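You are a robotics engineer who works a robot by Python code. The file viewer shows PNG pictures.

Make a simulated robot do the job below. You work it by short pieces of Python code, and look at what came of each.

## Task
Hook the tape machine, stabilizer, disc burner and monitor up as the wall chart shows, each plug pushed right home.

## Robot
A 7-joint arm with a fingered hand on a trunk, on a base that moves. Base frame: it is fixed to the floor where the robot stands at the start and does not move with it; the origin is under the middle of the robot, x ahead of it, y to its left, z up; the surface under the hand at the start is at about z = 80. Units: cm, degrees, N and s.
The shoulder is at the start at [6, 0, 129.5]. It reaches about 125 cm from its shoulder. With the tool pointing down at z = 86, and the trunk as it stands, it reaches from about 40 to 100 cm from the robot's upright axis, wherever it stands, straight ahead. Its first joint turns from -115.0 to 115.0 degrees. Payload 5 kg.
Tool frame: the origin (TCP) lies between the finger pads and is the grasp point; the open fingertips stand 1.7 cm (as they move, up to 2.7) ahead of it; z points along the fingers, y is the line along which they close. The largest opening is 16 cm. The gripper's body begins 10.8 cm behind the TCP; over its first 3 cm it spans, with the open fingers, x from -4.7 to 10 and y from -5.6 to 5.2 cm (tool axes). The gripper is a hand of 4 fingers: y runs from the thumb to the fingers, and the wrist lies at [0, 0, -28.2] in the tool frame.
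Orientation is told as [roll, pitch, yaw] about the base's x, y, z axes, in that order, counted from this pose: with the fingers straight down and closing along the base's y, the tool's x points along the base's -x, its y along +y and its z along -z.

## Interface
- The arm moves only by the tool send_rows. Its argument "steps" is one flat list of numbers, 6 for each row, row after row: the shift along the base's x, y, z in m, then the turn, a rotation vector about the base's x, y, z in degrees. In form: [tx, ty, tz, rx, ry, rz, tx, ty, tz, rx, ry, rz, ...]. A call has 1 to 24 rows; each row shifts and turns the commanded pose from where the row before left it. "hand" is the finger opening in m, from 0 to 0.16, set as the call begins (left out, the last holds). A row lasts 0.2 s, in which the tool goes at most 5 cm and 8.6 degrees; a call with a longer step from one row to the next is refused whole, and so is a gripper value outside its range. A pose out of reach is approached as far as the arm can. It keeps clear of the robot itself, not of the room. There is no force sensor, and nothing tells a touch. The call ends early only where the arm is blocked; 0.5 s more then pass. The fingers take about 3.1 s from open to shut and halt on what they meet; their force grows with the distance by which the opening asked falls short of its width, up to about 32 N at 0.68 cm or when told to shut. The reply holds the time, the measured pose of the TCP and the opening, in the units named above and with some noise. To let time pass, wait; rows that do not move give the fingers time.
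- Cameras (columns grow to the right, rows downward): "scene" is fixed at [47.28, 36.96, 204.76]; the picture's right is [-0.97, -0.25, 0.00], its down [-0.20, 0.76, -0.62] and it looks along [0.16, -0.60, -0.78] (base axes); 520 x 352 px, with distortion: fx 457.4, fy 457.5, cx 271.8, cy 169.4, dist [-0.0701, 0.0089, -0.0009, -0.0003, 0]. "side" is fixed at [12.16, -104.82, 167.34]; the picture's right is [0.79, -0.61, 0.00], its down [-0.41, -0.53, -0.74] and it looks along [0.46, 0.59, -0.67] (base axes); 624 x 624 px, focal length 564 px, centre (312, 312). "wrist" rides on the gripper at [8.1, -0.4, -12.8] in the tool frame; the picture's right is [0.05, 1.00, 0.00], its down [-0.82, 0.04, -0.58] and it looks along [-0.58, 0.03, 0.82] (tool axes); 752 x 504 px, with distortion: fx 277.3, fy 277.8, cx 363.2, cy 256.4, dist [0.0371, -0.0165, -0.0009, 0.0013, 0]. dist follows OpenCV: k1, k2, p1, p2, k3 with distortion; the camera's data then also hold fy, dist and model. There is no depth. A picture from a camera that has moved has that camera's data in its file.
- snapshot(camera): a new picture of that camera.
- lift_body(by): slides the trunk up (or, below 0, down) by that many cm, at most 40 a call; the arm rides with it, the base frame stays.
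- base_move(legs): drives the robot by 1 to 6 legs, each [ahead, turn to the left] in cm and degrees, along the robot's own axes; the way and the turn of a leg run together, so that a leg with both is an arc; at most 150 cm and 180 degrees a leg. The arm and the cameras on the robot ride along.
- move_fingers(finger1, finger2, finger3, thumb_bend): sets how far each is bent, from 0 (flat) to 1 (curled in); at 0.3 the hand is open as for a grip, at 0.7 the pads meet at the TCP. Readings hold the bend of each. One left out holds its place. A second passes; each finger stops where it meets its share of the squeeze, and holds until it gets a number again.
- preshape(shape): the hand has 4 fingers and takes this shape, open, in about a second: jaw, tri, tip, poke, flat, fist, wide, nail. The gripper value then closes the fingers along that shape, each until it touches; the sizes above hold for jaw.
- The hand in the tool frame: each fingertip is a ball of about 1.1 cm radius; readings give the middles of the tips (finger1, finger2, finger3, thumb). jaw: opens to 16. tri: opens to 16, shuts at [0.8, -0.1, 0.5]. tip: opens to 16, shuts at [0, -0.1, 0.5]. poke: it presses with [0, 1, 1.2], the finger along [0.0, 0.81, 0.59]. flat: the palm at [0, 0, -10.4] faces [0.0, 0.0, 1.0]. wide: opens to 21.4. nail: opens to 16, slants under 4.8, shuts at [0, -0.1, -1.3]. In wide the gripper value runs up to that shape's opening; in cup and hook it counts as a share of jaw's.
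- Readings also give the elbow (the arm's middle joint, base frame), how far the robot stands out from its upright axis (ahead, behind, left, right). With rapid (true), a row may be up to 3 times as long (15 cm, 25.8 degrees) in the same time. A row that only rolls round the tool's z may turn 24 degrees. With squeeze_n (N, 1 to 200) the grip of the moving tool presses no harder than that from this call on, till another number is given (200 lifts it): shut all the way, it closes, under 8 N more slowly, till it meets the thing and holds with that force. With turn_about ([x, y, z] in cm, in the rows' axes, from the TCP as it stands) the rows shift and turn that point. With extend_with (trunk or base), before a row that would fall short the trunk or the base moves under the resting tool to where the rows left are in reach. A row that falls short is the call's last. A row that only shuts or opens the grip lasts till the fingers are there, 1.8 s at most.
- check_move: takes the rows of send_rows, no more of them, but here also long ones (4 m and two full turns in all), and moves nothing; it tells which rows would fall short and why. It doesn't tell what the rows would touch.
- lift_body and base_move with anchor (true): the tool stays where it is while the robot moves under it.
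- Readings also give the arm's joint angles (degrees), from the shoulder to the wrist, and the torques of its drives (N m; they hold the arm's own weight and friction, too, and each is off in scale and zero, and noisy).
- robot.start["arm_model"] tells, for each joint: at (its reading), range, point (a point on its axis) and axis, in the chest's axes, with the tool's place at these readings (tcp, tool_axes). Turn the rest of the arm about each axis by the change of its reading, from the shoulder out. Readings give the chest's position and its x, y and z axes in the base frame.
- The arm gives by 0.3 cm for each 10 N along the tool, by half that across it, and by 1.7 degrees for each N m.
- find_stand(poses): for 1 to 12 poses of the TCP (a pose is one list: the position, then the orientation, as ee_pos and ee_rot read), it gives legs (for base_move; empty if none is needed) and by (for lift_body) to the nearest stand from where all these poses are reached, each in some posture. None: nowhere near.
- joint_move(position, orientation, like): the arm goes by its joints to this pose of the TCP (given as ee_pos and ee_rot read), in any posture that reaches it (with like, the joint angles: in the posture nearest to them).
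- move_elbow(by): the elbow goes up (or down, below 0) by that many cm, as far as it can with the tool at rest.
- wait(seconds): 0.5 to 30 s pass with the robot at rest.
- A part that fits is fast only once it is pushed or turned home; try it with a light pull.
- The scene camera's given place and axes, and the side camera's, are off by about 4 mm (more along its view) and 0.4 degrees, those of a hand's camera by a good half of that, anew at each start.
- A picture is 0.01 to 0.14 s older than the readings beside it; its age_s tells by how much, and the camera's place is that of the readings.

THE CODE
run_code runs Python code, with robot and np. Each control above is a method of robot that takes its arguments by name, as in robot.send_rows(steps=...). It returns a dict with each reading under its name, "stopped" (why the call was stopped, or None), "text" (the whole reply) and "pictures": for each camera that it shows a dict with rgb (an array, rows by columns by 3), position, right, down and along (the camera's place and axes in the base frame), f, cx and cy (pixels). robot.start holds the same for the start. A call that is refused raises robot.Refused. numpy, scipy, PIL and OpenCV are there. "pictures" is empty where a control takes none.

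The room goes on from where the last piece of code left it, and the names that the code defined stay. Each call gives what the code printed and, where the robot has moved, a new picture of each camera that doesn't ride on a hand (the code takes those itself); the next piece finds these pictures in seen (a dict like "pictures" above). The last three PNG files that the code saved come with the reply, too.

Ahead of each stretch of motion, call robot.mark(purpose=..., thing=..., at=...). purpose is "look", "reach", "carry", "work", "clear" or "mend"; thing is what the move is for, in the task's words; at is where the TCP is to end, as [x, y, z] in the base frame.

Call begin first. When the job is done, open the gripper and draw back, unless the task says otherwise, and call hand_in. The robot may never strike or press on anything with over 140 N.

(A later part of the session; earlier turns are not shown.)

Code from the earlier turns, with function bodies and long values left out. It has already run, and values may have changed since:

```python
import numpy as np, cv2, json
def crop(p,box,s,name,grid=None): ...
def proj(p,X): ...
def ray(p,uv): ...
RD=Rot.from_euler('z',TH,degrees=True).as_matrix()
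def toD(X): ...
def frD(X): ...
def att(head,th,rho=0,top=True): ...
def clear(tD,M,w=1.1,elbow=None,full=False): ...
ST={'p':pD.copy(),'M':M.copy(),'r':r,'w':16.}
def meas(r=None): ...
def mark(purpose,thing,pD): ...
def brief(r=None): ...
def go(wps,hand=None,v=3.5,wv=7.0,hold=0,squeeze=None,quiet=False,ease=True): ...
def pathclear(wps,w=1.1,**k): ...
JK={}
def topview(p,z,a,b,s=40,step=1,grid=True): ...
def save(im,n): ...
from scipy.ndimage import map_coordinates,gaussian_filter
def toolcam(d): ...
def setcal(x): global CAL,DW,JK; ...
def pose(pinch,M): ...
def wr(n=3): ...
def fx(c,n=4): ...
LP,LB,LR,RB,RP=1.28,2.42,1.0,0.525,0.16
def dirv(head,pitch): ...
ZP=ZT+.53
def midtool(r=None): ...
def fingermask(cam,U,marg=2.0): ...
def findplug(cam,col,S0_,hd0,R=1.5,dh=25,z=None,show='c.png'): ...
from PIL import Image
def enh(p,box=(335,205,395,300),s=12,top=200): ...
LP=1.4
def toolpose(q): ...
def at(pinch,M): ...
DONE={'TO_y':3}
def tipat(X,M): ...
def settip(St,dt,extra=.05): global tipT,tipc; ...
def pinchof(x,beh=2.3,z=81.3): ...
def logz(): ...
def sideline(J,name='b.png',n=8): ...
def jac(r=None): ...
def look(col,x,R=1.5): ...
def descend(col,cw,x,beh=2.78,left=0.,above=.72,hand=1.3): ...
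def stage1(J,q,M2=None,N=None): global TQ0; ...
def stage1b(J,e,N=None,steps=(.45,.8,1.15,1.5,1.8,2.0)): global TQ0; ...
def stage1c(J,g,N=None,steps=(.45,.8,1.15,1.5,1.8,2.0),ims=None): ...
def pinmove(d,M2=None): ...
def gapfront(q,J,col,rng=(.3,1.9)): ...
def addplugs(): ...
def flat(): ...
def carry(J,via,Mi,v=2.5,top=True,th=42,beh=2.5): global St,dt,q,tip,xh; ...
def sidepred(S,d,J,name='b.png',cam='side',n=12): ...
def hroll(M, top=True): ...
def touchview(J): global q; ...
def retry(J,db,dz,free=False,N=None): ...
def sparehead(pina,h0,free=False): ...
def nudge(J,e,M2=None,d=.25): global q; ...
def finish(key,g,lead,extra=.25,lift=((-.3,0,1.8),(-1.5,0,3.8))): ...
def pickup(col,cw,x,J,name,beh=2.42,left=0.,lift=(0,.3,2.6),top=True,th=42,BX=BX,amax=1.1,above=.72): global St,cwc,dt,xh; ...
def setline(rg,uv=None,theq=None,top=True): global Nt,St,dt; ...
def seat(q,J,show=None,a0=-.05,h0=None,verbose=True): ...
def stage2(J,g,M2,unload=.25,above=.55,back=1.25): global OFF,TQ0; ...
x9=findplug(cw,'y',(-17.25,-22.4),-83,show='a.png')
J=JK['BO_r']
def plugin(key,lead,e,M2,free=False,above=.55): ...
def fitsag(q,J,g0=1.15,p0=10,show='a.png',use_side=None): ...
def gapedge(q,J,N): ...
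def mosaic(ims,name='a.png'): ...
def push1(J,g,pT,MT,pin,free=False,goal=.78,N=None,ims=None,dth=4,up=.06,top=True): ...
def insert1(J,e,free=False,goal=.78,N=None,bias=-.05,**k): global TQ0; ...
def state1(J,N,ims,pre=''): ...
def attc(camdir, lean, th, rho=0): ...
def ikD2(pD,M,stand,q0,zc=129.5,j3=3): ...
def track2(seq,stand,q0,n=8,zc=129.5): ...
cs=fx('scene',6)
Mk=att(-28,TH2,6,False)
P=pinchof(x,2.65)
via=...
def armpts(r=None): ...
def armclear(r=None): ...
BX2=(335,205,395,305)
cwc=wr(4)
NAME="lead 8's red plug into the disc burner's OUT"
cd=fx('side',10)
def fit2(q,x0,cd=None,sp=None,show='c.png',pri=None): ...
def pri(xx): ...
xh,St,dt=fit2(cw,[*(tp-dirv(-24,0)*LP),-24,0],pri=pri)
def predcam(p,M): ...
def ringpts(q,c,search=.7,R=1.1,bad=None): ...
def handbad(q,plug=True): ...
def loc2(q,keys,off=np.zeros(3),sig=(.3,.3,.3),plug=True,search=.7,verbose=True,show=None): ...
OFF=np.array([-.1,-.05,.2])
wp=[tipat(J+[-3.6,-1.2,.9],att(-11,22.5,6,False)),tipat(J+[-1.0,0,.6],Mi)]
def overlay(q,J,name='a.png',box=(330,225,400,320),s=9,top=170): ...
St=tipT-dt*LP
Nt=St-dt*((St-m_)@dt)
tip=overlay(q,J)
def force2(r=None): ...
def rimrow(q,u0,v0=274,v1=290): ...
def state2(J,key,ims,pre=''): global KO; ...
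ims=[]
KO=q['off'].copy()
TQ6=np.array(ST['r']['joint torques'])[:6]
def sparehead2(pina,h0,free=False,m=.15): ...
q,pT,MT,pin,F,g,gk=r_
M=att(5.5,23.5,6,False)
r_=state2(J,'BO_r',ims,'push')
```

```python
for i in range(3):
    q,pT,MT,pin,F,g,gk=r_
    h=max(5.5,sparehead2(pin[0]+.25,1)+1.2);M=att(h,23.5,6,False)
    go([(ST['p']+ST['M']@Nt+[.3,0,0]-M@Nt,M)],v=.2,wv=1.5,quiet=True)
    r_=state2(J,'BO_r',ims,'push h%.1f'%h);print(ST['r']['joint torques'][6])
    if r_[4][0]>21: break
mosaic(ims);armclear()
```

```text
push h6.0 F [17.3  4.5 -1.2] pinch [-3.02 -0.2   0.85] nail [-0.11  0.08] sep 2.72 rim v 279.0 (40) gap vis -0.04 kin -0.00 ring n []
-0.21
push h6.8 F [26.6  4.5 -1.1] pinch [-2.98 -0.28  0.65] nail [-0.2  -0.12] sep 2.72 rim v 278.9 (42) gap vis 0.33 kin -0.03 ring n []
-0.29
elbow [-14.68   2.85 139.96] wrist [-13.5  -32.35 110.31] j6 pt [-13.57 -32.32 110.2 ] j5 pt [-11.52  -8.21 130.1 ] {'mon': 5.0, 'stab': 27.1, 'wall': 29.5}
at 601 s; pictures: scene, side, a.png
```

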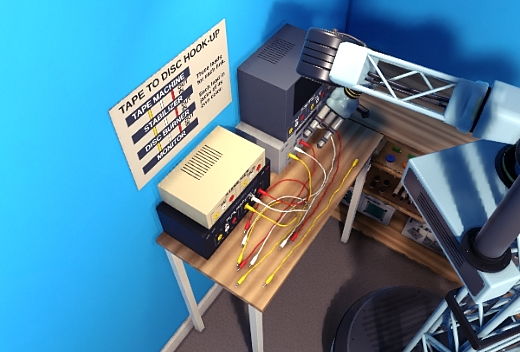

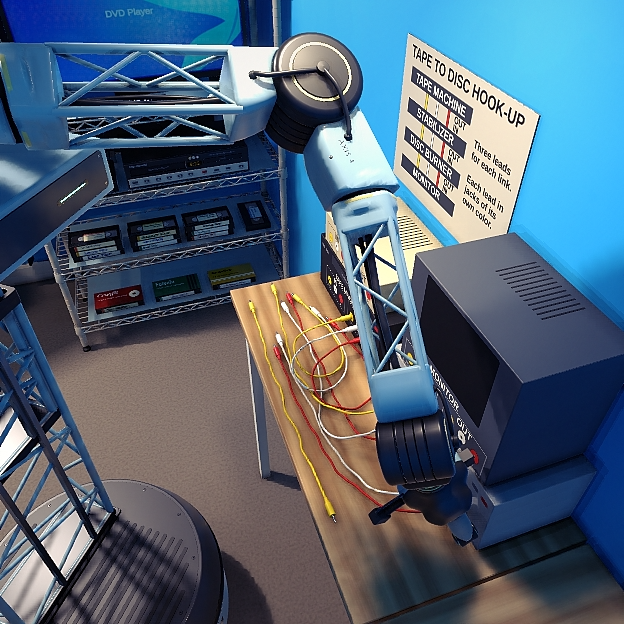

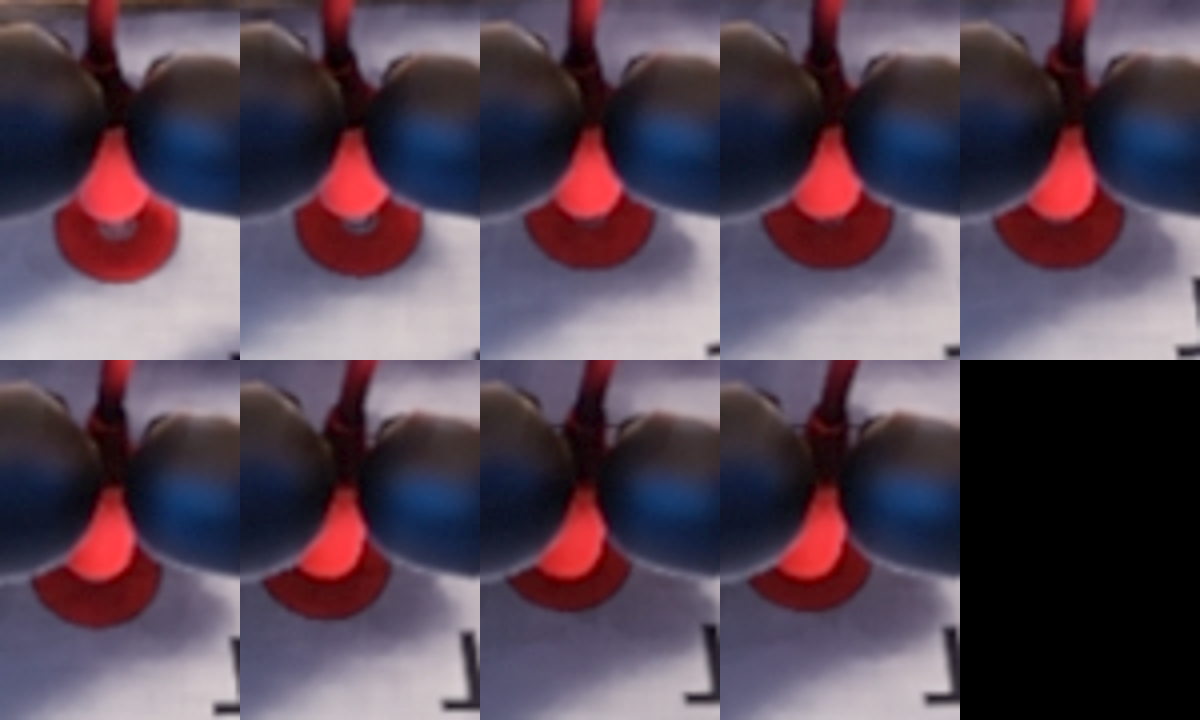

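```python
p,_=meas();d=ST['p']+np.array([.15,-.1,.37])-p;print('deflection',d)
M=ST['M'];go([(ST['p']-d*[1,.7,0]-[.22,0,0],M)],v=.3,quiet=True)
r_=state2(J,'BO_r',ims,'pull');mosaic(ims[-4:]);logz()
```

```text
deflection [ 0.92  0.37 -0.11]
pull F [-3.9  1.9 -1.7] pinch [-2.89 -0.45  0.65] nail [-0.29 -0.07] sep 2.52 rim v 278.0 (37) gap vis 0.25 kin -0.10 ring n []
err [ 0.29 -0.3   0.49] rot [ 0.07 -0.23 -0.51] tq [-41.57   2.26  -0.43  -0.54] z f/t 85.71 85.41 tips [ 0.01  0.8  -1.16] [-0.01 -1.72 -1.12] w 12.7
at 603 s; pictures: scene, side, a.png
```

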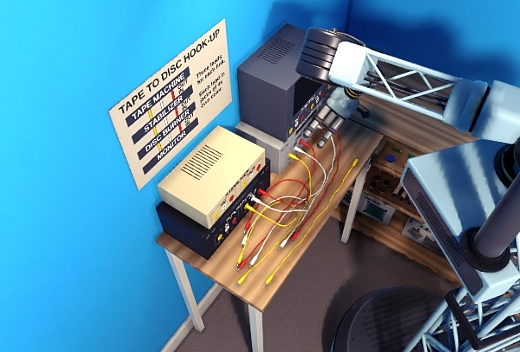

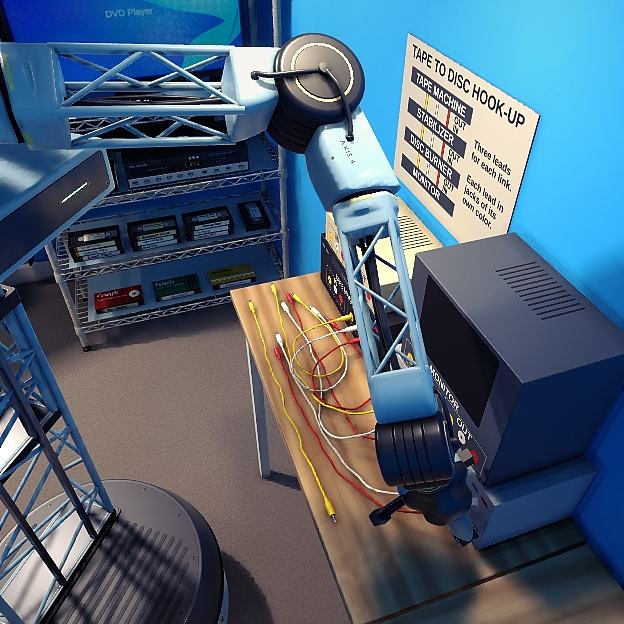

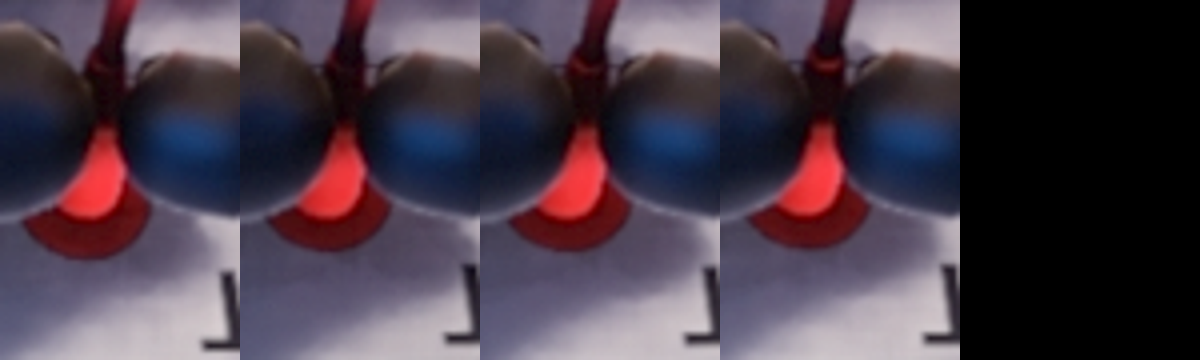

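```python
M=ST['M'];p0=ST['p'].copy()
mark('clear',NAME.replace('into','in'),p0+[-1.5,0,3.8])
ST['r']=robot.send_rows(steps=[0.]*6,hand=.015,squeeze_n=200);ST['w']=1.5;logz()
go([(p0+[-.3,0,1.8],M),(p0+[-2.5,0,3.6],M)],v=1.3,quiet=True);logz()
cw=wr(5);save(enh(cw,(290,170,450,300),6,170),'a.png');sideline(J,'b.png',12);armclear()
```

```text
err [ 0.11 -0.14  0.31] rot [ 0.26 -0.22 -0.43] tq [-45.06   0.     0.66  -0.82] z f/t 85.7 85.41 tips [-0.03  1.75 -1.22] [-0.05 -2.11 -1.35] w 1.63
err [ 0.12 -0.16  0.39] rot [ 0.26 -0.32 -0.43] tq [-43.58   0.92   0.83  -0.81] z f/t 89.38 89.09 tips [-0.03  1.75 -1.22] [-0.05 -2.11 -1.35] w 1.59
elbow [-14.62   3.66 142.54] wrist [-16.43 -32.52 113.71] j6 pt [-16.45 -32.5  113.85] j5 pt [-12.27  -8.09 133.05] {'mon': 7.9, 'stab': 29.8, 'wall': 30.3}
at 606 s; pictures: scene, side, a.png, b.png
```

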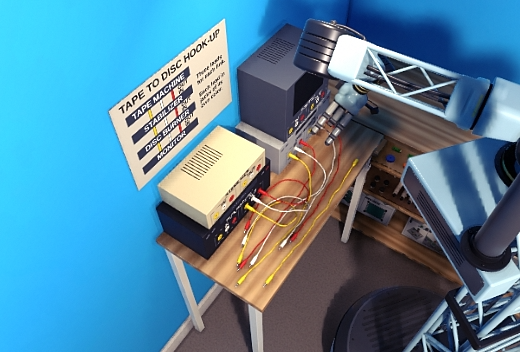

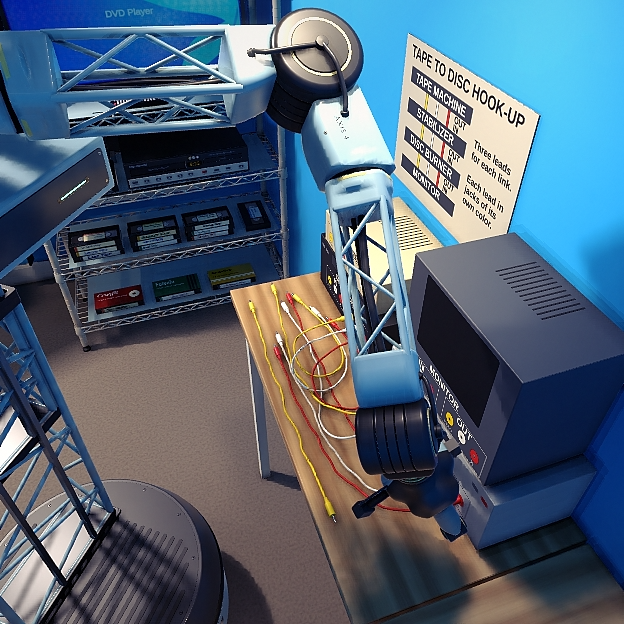

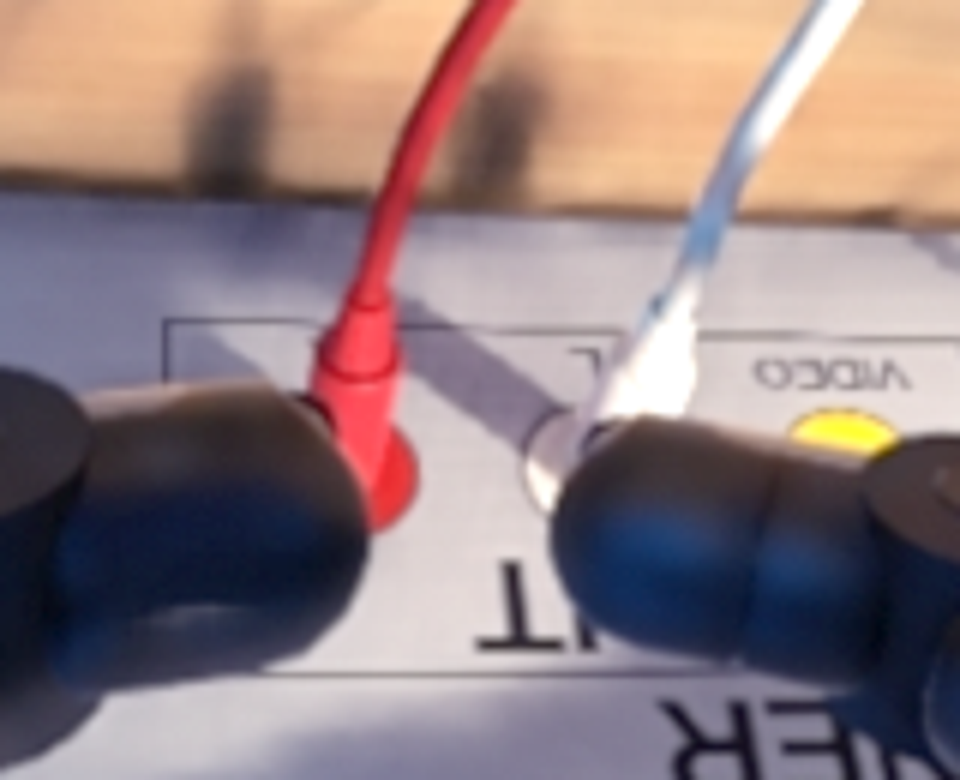

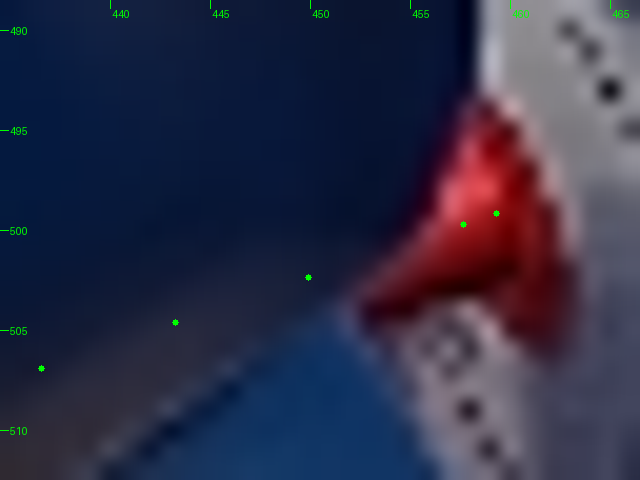

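```python
DONE['BO_r']=8;addplugs()
cd=fx('side',8);x9=findplug(cd,'y',[-17.3,-22.5],-84,R=1.5,show='b.png')
cs=fx('scene',8);save(topview(cs,80.4,(-26,2),(-42,44),s=14,step=5),'a.png')
OFF=np.array([.1,-.1,.3])
Mk=att(-86,22,6,False);P=pinchof(x9,2.65,81.5)
via=[at([-11,-27.5,90.5],att(-18,23,6,False)),at([-16.6,-22,89],att(-62,22,6,False))]
wp=via+[at(P+[0,.3,3.8],Mk),at(P+[0,0,1.2],Mk)]
print(P,pathclear([(p+OFF,M) for p,M in wp],w=1.5));print(clear(*pose(P,Mk),w=1.4,full=True))
p,M=pose(P,Mk);print([p+M@np.array(t) for t in ST['r']['fingertips']])
```

```text
Traceback (most recent call last):
  File "code263", line 2, in <module>
    cd=fx('side',8);x9=findplug(cd,'y',[-17.3,-22.5],-84,R=1.5,show='b.png')
                       ~~~~~~~~^^^^^^^^^^^^^^^^^^^^^^^^^^^^^^^^^^^^^^^^^^^^^
  File "code67", line 68, in findplug
    x,sd,info=refine(cam,[best[1],best[2],z,best[3],0],[0,1,3],show=show)
              ~~~~~~^^^^^^^^^^^^^^^^^^^^^^^^^^^^^^^^^^^^^^^^^^^^^^^^^^^^^
  File "code67", line 43, in refine
    w=np.clip(g/12,0,1)*~fingermask(cam,U)*np.array([{'pin':1,'body':1,'rel':.5,'apex':1.3,'front':1,'rear':.7}[k] for k in K])
                         ~~~~~~~~~~^^^^^^^
  File "code67", line 18, in fingermask
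    t=np.array(cam['rd']['fingertips']);TC=toolcam(DW);bad=np.zeros(len(U),bool)
               ~~~^^^^^^
KeyError: 'rd'
at 606 s; pictures: none, as the robot has not moved
```

```python
_fm=fingermask
def fingermask(cam,U,marg=2.0):
    return _fm(cam,U,marg) if 'rd' in cam else np.zeros(len(U),bool)
x9=findplug(cd,'y',[-17.3,-22.5],-84,R=1.5,show='b.png')
cs=fx('scene',8);save(topview(cs,80.4,(-26,2),(-42,44),s=14,step=5),'a.png')
OFF=np.array([.1,-.1,.3])
Mk=att(-86,22,6,False);P=pinchof(x9,2.65,81.5)
via=[at([-11,-27.5,90.5],att(-18,23,6,False)),at([-16.6,-22,89],att(-62,22,6,False))]
wp=via+[at(P+[0,.3,3.8],Mk),at(P+[0,0,1.2],Mk)]
print(P,pathclear([(p+OFF,M) for p,M in wp],w=1.5));print(clear(*pose(P,Mk),w=1.4,full=True))
p,M=pose(P,Mk);print([p+M@np.array(t) for t in ST['r']['fingertips']])
```

```text
plug y [-19.59 -22.46  80.61 -81.68   0.  ] score 0.41 {'body': -0.3, 'rear': 1.23, 'apex': 0.52, 'rel': -0.8, 'pin': -0.5, 'front': 0.12}
[-19.98 -19.84  81.5 ] (16, [('thumb/table', 1.2), ('f2/table', 1.4), ('f1/table', 1.9), ('f3/burn', 2.3), ('f3/mon', 2.5), ('f1/BI_r', 2.7)])
[('thumb/table', -0.0), ('f2/table', 0.2), ('f1/table', 0.7), ('f3/table', 2.9), ('f1/BI_r', 3.4), ('f3/BO_w', 3.8), ('f1/BI_w', 4.8), ('f3/BI_r', 5.7)]
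[array([ -7.55, -16.16,  81.92]), array([-18.07, -19.74,  81.68]), array([ -7.3 , -21.64,  84.13]), array([-21.91, -19.98,  81.41])]
at 606 s; pictures: b.png, a.png
```

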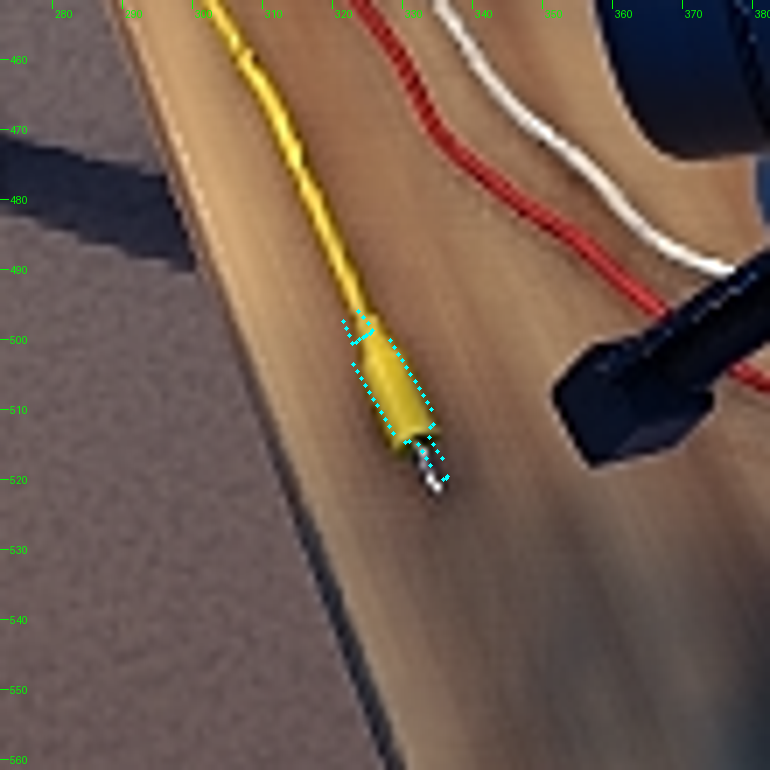

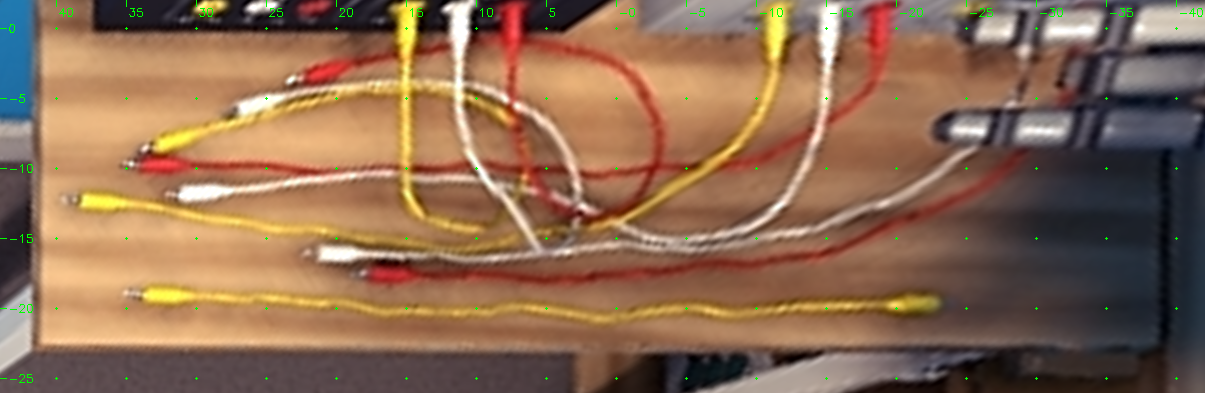

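```python
x9=np.array([-19.7,-22.5,ZP,-88.,0]);P=pinchof(x9,2.65,81.5)
wp=via+[at(P+[0,.3,3.8],Mk),at(P+[0,0,1.2],Mk)]
mark('reach',"lead 9's yellow plug",at(P,Mk)[0])
go(wp,v=3,wv=7);armclear()
cw,x=look('y',x9)
save(np.array(Image.fromarray(enh(cw,(0,0,752,504),1,190)).resize((1504,1008),Image.BICUBIC)),'a.png')
```

```text
t 609.8 tcp [-19.46 -20.26  81.66] err [ 0.11 -0.06  0.39] rot err [-0.02 -0.31 -0.35] w 1.59 stop None
  q [-52.0, 81.3, -28.8, 118.7, -15.1, -23.2, 21.7] tq [-0.13, -40.76, -8.11, 2.76, 0.42, -0.13, -0.04] 
  tips [[2.93, 12.46, -1.46], [-0.03, 1.75, -1.22], [-2.98, 12.56, -1.45], [-0.05, -2.11, -1.35]] bend [0.01, 0.72, 0.02, 0.57]
elbow [-15.87  13.31 147.06] wrist [-23.    -9.88 107.64] j6 pt [-22.93  -9.94 107.71] j5 pt [-15.2    5.61 133.79] {'mon': 13.5, 'stab': 21.4, 'wall': 33.2}
plug y [-19.73 -22.61  80.61 -89.66   0.  ] score 0.72 {'body': 0.28, 'rear': -0.39, 'apex': -0.17, 'rel': -0.02, 'pin': 0.66, 'front': 0.05}
rel (behind,left,above) [ 2.74 -0.1   2.31]
at 610 s; pictures: scene, side, c.png, a.png
```

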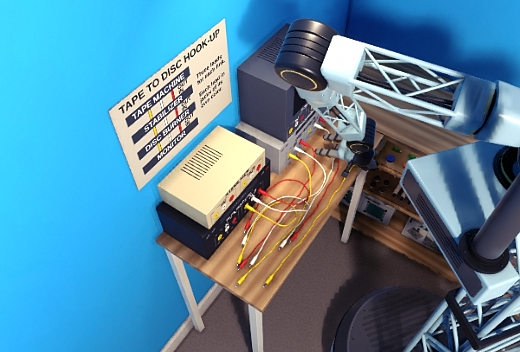

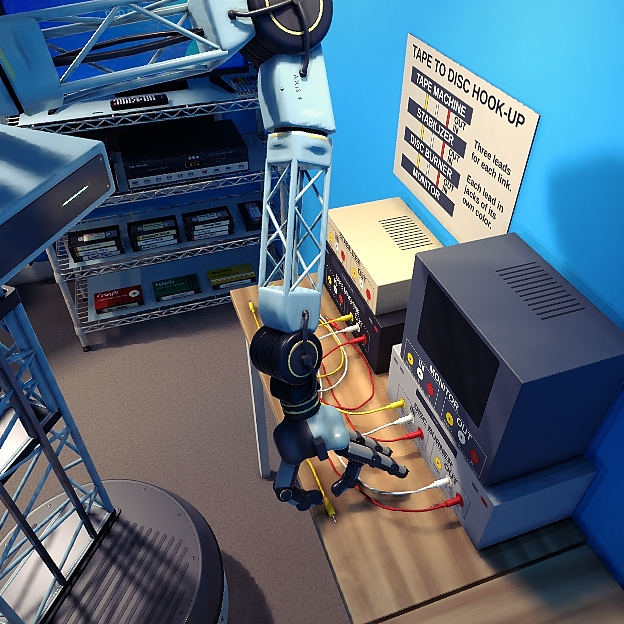

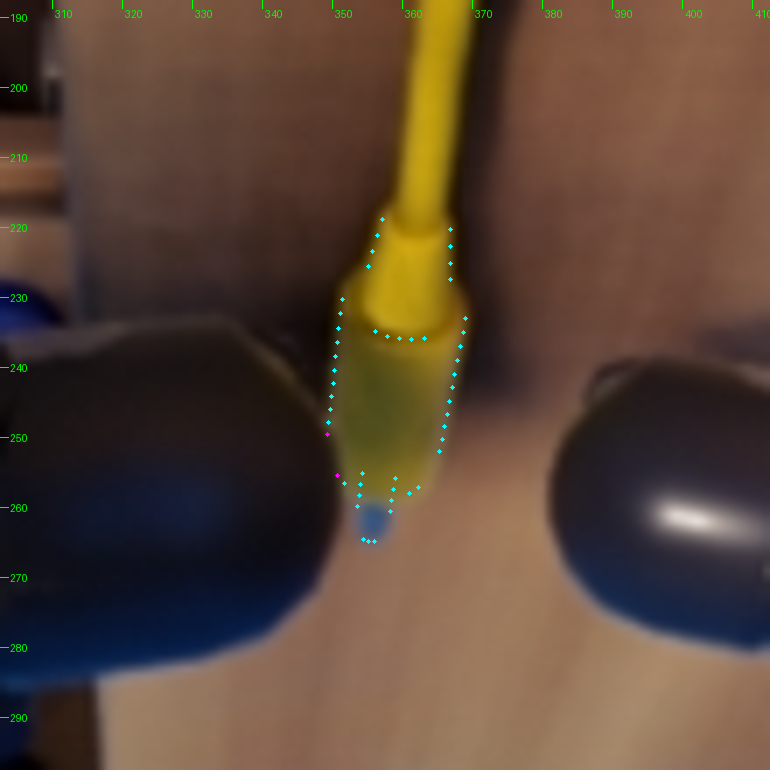

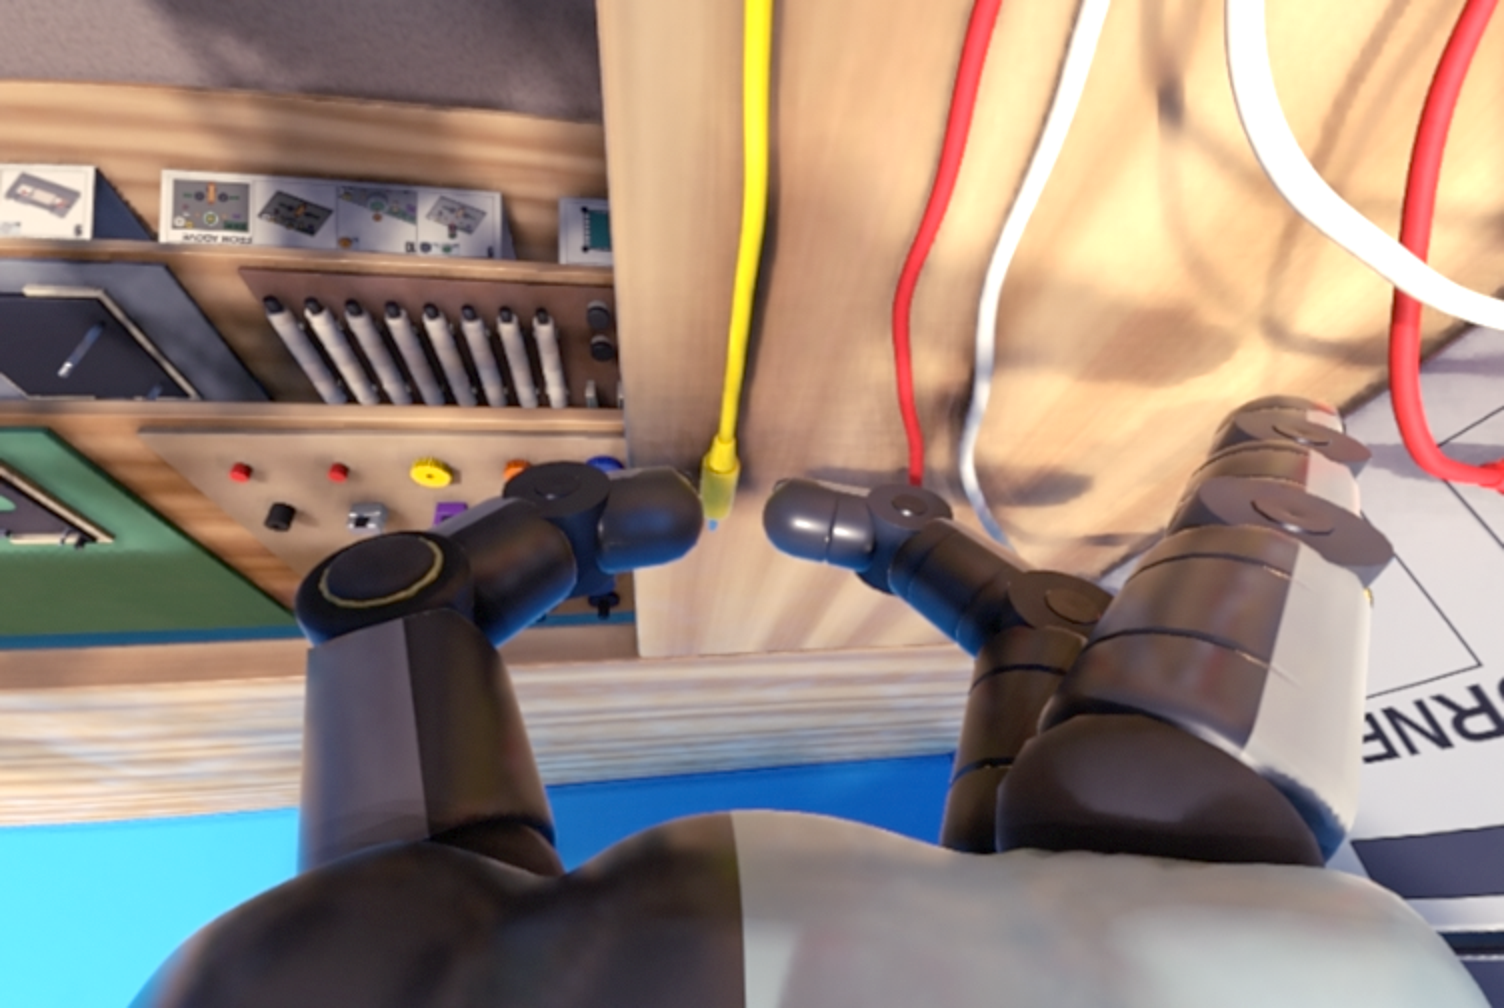

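```python
cd=fx('side',12)
for k in ('BO_r','BO_w','BI_r'): print(k,end=' ');seat(cd,JK[k])
u=proj(cd,frD(JK['BO_w']))[0].astype(int);crop(cd,(u[0]-30,u[1]-15,u[0]+25,u[1]+35),14,'b.png')
def down2(col,cw,x,beh=2.68,left=-.05,above=.72):
    global ims
    cw,x=descend(col,cw,x,beh=beh,left=left,above=above,hand=1.4);ims=[enh(cw,BX2,5,170)];save(np.hstack(ims),'d.png')
    print('rim px',proj(cw,frD(x[:3]-dirv(x[3],0)*LB+[0,0,RB]))[0],'(ref 362.5,256)');return cw,x
cw,x=down2('y',cw,x)
```

```text
BO_r gap 0.09 side 0.01 head 0.3 front 0.9/31 rear 0.1/22
BO_w gap 0.01 side 0.11 head -2.8 front -0.1/50 rear -0.0/10
BI_r gap 0.12 side 0.05 head -1.4 front 1.1/44 rear 0.1/22
err [ 0.11 -0.2   0.46] rot [-0.02 -0.12 -0.32] tq [-40.01   3.91   0.39  -0.21] z f/t 81.46 81.35 tips [-0.03  1.75 -1.22] [ 0.05 -1.91 -1.55] w 1.41
plug y [-19.54 -22.73  80.61 -89.49   0.  ] score 0.62 {'body': 0.11, 'rear': 0.13, 'apex': -0.11, 'rel': 0.17, 'pin': 1.02, 'front': 0.99}
rel (behind,left,above) [ 2.65 -0.04  0.9 ]
rim px [364.45 256.65] (ref 362.5,256)
at 611 s; pictures: scene, side, b.png, c.png, d.png
```

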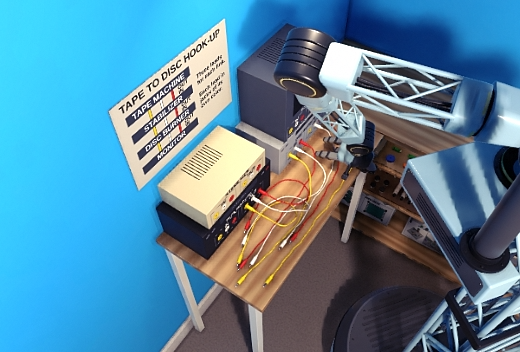

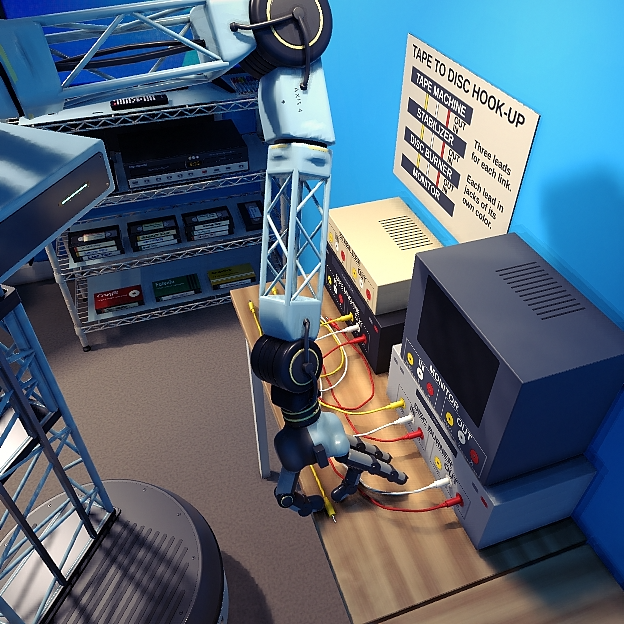

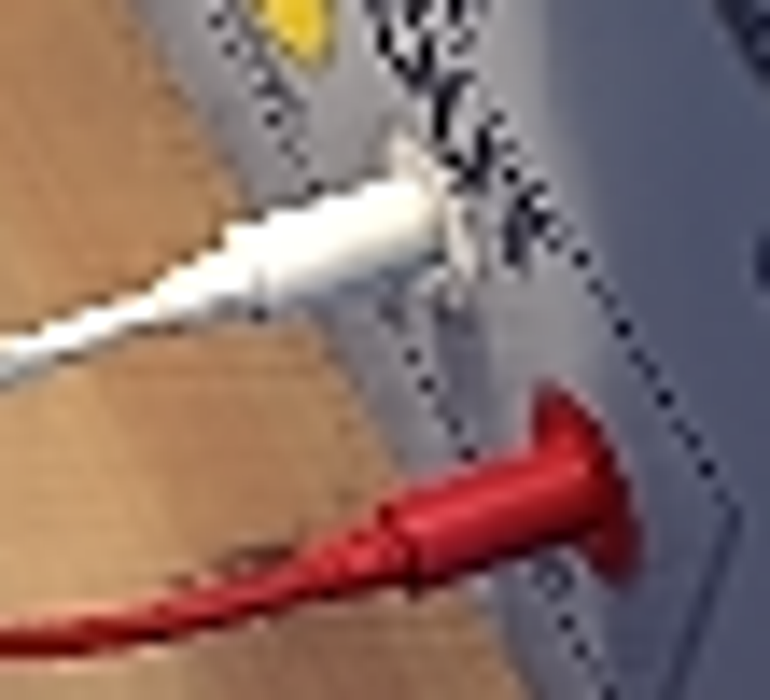

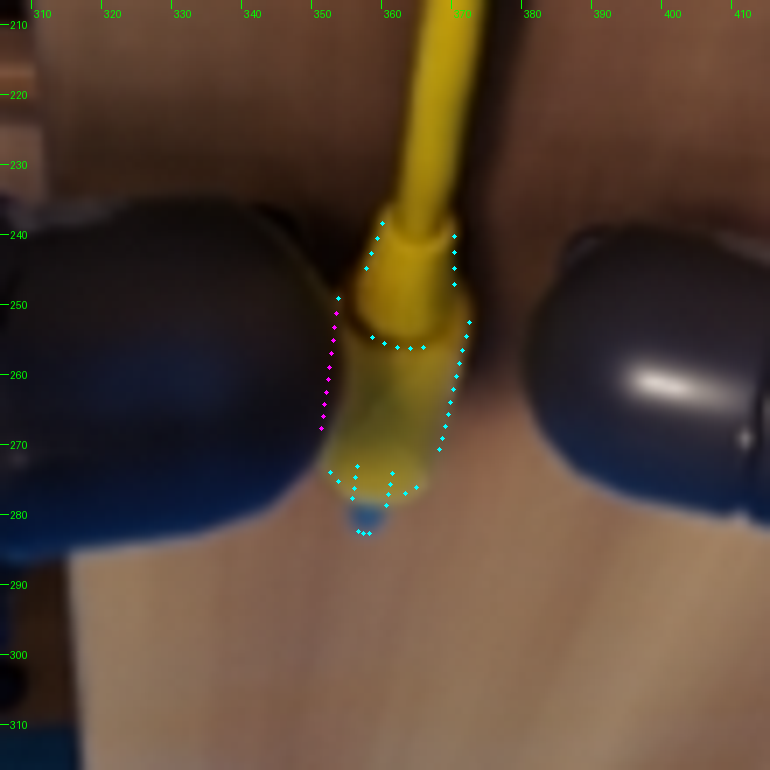

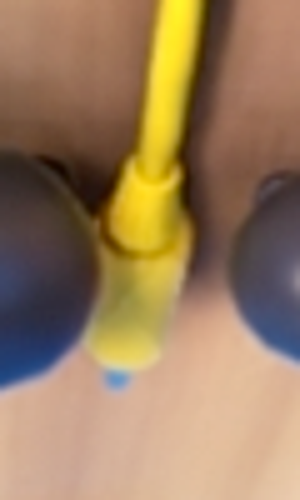

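```python
def apexuv(cw,u0=363.5,v0=281.5):
    # centre of the pin's round end, from its outline
    g=[gaussian_filter(cw['rgb'][...,k].astype(float),.5) for k in range(3)];best=None
    an=np.radians(np.arange(-10,191,20));R_=2.45
    for u in np.arange(u0-7,u0+7,.2):
        for v in np.arange(v0-5,v0+5,.2):
            s=lambda r:np.stack([map_coordinates(k,[v+r*np.sin(an),u+r*np.cos(an)],order=1) for k in g],-1)
            d=s(R_+.8)-s(R_-.8);sc=np.linalg.norm(d.mean(0))
            if best is None or sc>best[0]: best=(sc,u,v)
    return np.array(best[1:]),best[0]
def lift2(J,name,lift=(0,0,2.8),rg=18.9,sq=26):
    global cwc,cw,xh,St,dt,Nt,NAME
    NAME=name;M=ST['M']
    ST['r']=robot.send_rows(steps=[0.]*6,hand=0.,squeeze_n=12);ST['w']=0;logz();cwc=wr(3);ims.append(enh(cwc,BX2,5,170))
    mark('carry',name,J+[-4,0,0]);p0=ST['p'].copy()
    go([(p0+[0,0,1.1],M)],v=.8,quiet=True);ims.append(enh(wr(2),BX2,5,170))
    go([(p0+lift,M)],v=.7,squeeze=sq,hold=1,quiet=True);flat();logz()
    cw=wr(6);ims.append(enh(cw,BX2,5,170));save(np.hstack(ims),'d.png');held2(cw,rg)
def held2(cw,rg=18.9,uv=None,yaw=3,th=None,show='c.png'):
    global xh,St,dt,Nt
    if uv is None: uv,sc=apexuv(cw);print('pin centre',uv,'contrast %.0f'%sc)
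    C0=toD(cw['position']);rr=RD.T@ray(cw,uv);rr/=np.linalg.norm(rr);pT,MT=toolpose(cw);t=np.radians(23 if th is None else th)
    d=MT@np.array([-np.cos(t),np.sin(np.radians(yaw)),np.sin(t)]);d/=np.linalg.norm(d);c=C0+rr*(rg-.14)
    def pri(xx):
        dd=dirv(xx[3],xx[4]);cc=xx[:3]+dd*(LP-.16);dl=dd@MT
        return [(np.linalg.norm(cc-C0)-(rg-.14))/.03,*((proj(cw,frD(cc))[0]-uv)/.1),(np.degrees(np.arctan2(dl[2],-dl[0])-t))/1.5]
    xh,St,dt=fit2(cw,[*(c-d*(LP-.16)),np.degrees(np.arctan2(d[1],d[0])),np.degrees(np.arcsin(d[2]))],pri=pri,show=show)
    settip(St,dt,0);Nt=St-dt*((St-midtool(cw['rd']))@dt)
J=JK['BO_y'];lift2(J,"lead 9's yellow plug into the disc burner's OUT",lift=(0,0,3.2))
cd=fx('side',10);pT,MT=toolpose(cw);u=proj(cd,frD(pT+MT@St))[0].astype(int);im=np.array(crop(cd,(u[0]-22,u[1]-22,u[0]+22,u[1]+22),14,'b.png',5))
for s in (LP,0): cv2.circle(im,tuple(np.round((proj(cd,frD(pT+MT@(St+dt*s)))[0]-u+22.5)*14).astype(int)),3,(0,255,255),-1)
save(im,'b.png')
```

```text
err [ 0.14 -0.19  0.45] rot [ 0.08 -0.31 -0.35] tq [-38.18   3.9    0.5    0.05] z f/t 81.35 81.37 tips [-0.02  1.2  -1.17] [ 0.02 -1.47 -1.53] w 0.33
bend [0.02, 0.74, 0.03, 0.85]
err [0.08 0.06 0.45] rot [-0.12 -0.22 -0.29] tq [-40.33   3.43   0.61  -0.14] z f/t 84.46 84.37 tips [ 0.03  1.04 -1.12] [ 0.03 -1.42 -1.31] w 12.72
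pin centre [361.3 280.3] contrast 55
held [-19.49 -23.01  83.73 -85.42  -0.37] sd [0.01 0.03 0.02 0.4  0.78] {'apex': 0.06, 'rel': 0.11, 'pin': 0.03, 'front': -0.05} 
 St [-2.43 -0.13  0.78] dt [-0.92  0.02  0.38] behind 3.04 above 0.91 theq 22.5 yaw 1.0
tip range 18.90 [[361.21 281.41]]
at 617 s; pictures: scene, side, d.png, c.png, b.png
```

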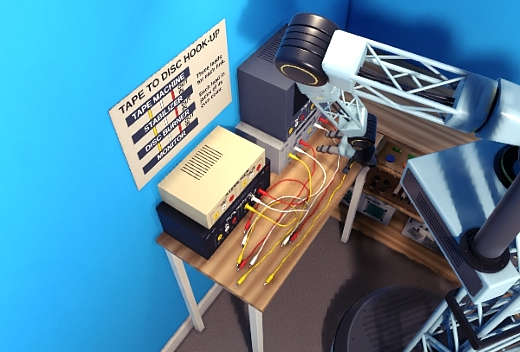

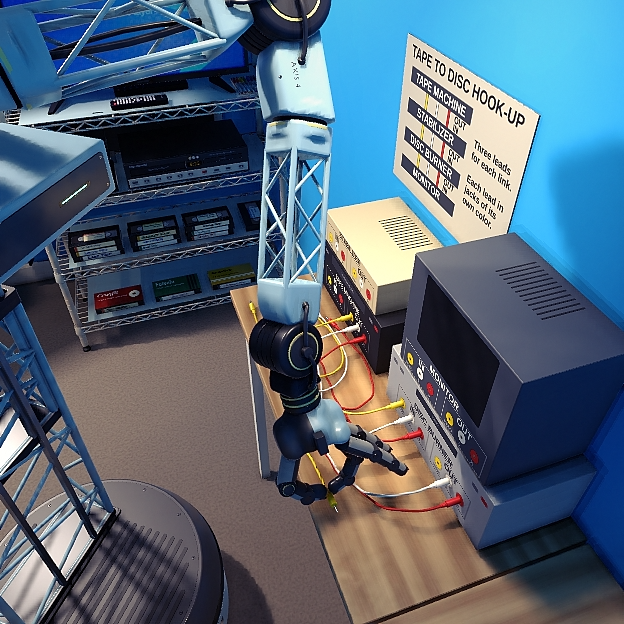

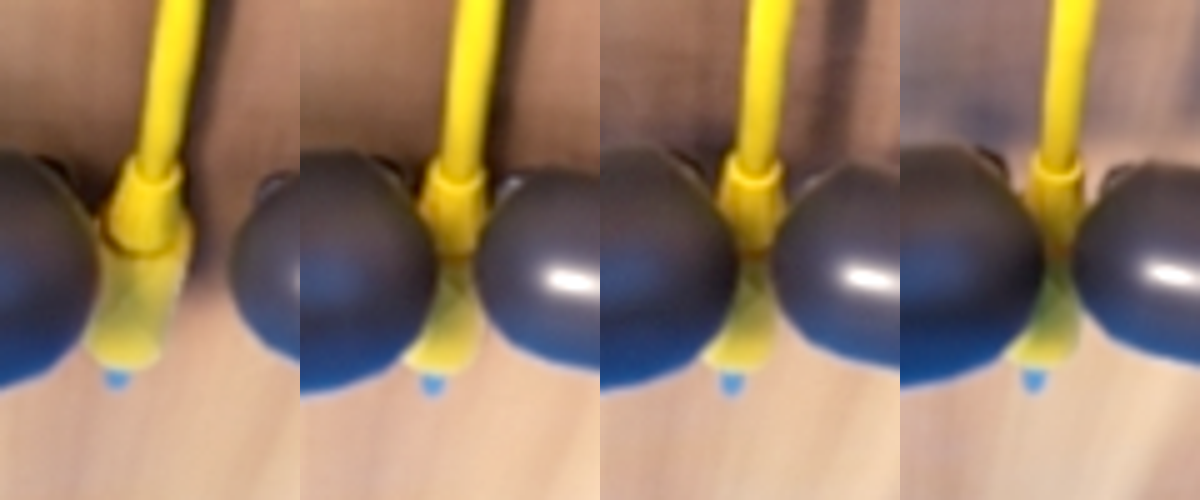

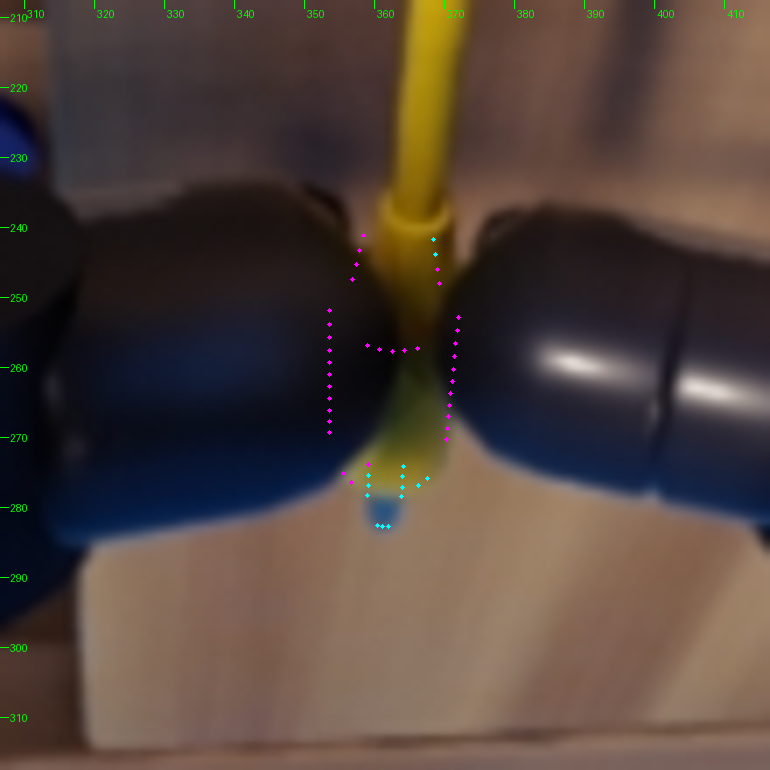

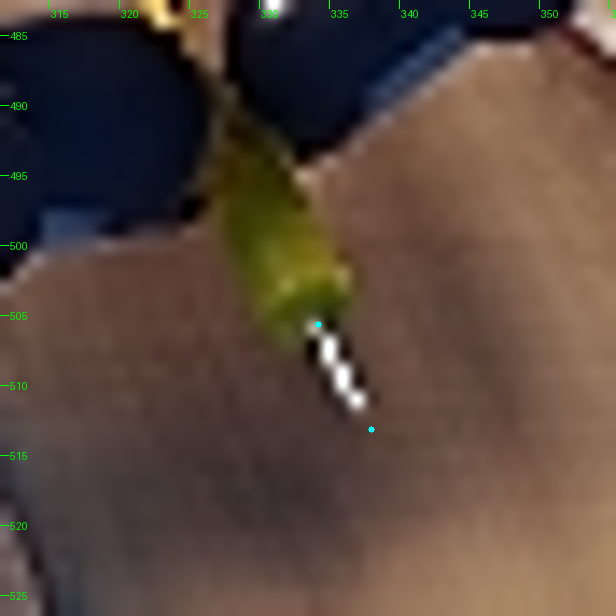

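```python
def held3(cw,rg,uv,uvr):
    global St,dt,Nt
    Tq=toolcam(DW);r1=ray(Tq,uv);r1/=np.linalg.norm(r1);r2=ray(Tq,uvr);r2/=np.linalg.norm(r2)
    c=Tq['position']+r1*(rg-.14);L=LP-.16+LB+LR;b=(c-Tq['position'])@r2;s=b-np.sqrt(b*b-((rg-.14)**2-L*L))
    e=Tq['position']+r2*s;dt=(c-e)/L;St=c-dt*(LP-.16);settip(St,dt,0);m=midtool(cw['rd']);Nt=St-dt*((St-m)@dt);nn=np.array([dt[2],0,-dt[0]])
    print('behind %.2f above %.2f side %.2f'%((St-m)@dt,(St-m)@nn,(Nt-m)[1]),'theq %.1f yaw %.1f'%(np.degrees(np.arctan2(dt[2],abs(dt[0]))),np.degrees(np.arcsin(dt[1]))))
held3(cw,18.75,(361.3,280.3),(365.9,236.3))
OFF=np.array([-.1,-.15,.15])
Mi=att(1,23,-1.5,False)
for a_,h_ in((-1,1),(0,1),(.7,3),(1.4,6)):
    M_=att(h_,23,-1.5,False);print(a_,clear(tipat(J+[a_,0,.5*max(-a_,0)],M_)[0]+OFF,M_,w=.35,full=True)[:5])
wp=[at([-17.5,-21.5,88],att(-62,22,5,False)),at([-12,-22.5,89.3],att(-25,22.5,2,False)),tipat(J+[-3.4,-.2,1.9],att(-4,23,-1,False)),tipat(J+[-.95,0,.5],Mi)]
print(pathclear([(p+OFF,M) for p,M in wp],w=.35))
```

```text
tip range 18.75 [[361.18 281.49]]
behind 2.86 above 1.02 side 0.12 theq 20.0 yaw -0.6
-1 [('f3/BI_y', 0.9), ('thumb/BO_w', 1.5), ('f3/BI_w', 1.7), ('f3/burn', 1.7), ('f2/BI_r', 2.4)]
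0 [('f3/BI_y', 0.4), ('thumb/BO_w', 0.4), ('f3/burn', 0.7), ('f3/BI_w', 1.3), ('f2/BI_r', 1.6)]
0.7 [('thumb/BO_w', -0.0), ('f3/burn', 0.4), ('f3/BI_y', 0.4), ('f3/BI_w', 1.3), ('f2/BI_r', 1.5)]
1.4 [('thumb/BO_w', -0.1), ('f3/burn', 0.4), ('f3/BI_y', 0.5), ('f3/BI_w', 1.2), ('thumb/burn', 1.6)]
(15, [('f3/BI_y', 0.9), ('thumb/BO_w', 1.4), ('f3/burn', 1.6), ('f3/BI_w', 1.7), ('f2/BI_r', 2.3), ('f1/BI_r', 2.7)])
at 617 s; pictures: none, as the robot has not moved
```

```python
Mi=att(1,21.5,-1.5,False);wp[-1]=tipat(J+[-1.0,0,.52],Mi);wp[-2]=tipat(J+[-3.4,-.2,1.9],att(-4,21.5,-1,False))
go(wp,v=2.5,wv=6);armclear()
def see(J,key,sig=(.1,.3,.3),others=()):
    global q,cw,tip,KO
    cw=wr(5);q=loc2(cw,[key,*others],off=KO,sig=sig);KO=q['off'].copy();tip=overlay(q,J);pT,MT=toolpose(q);sidepred(pT+MT@St,MT@dt,J)
KO=np.array([-.25,-.15,-.28]);see(J,'BO_y');save(enh(q,(150,200,700,420),2,170),'c.png')
```

```text
t 620.7 tcp [ -4.85 -21.94  85.19] err [ 0.19 -0.31  0.36] rot err [ 0.02 -0.21 -0.48] w 12.94 stop None
  q [-55.0, 90.0, -49.6, 107.7, -49.0, -56.0, -22.6] tq [-0.38, -42.24, -13.93, 2.05, 0.73, -0.32, 0.08] 
  tips [[2.98, 12.73, -1.74], [0.03, 1.04, -1.12], [-3.0, 12.41, -1.52], [0.03, -1.42, -1.31]] bend [0.0, 0.74, 0.02, 0.85]
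elbow [-15.96  14.81 140.57] wrist [-15.29 -21.35 111.38] j6 pt [-15.47 -21.43 111.37] j5 pt [-12.95   3.09 130.71] {'mon': 7.0, 'stab': 22.7, 'wall': 31.0}
rings [('BO_y', 35, np.float64(1.051), 119)] off [-0.31 -0.07 -0.26] rms 0.38
to hole [ 1.02  0.15 -0.7 ]
side px per cm z [ 0.89 -3.37]
at 621 s; pictures: scene, side, a.png, b.png, c.png
```

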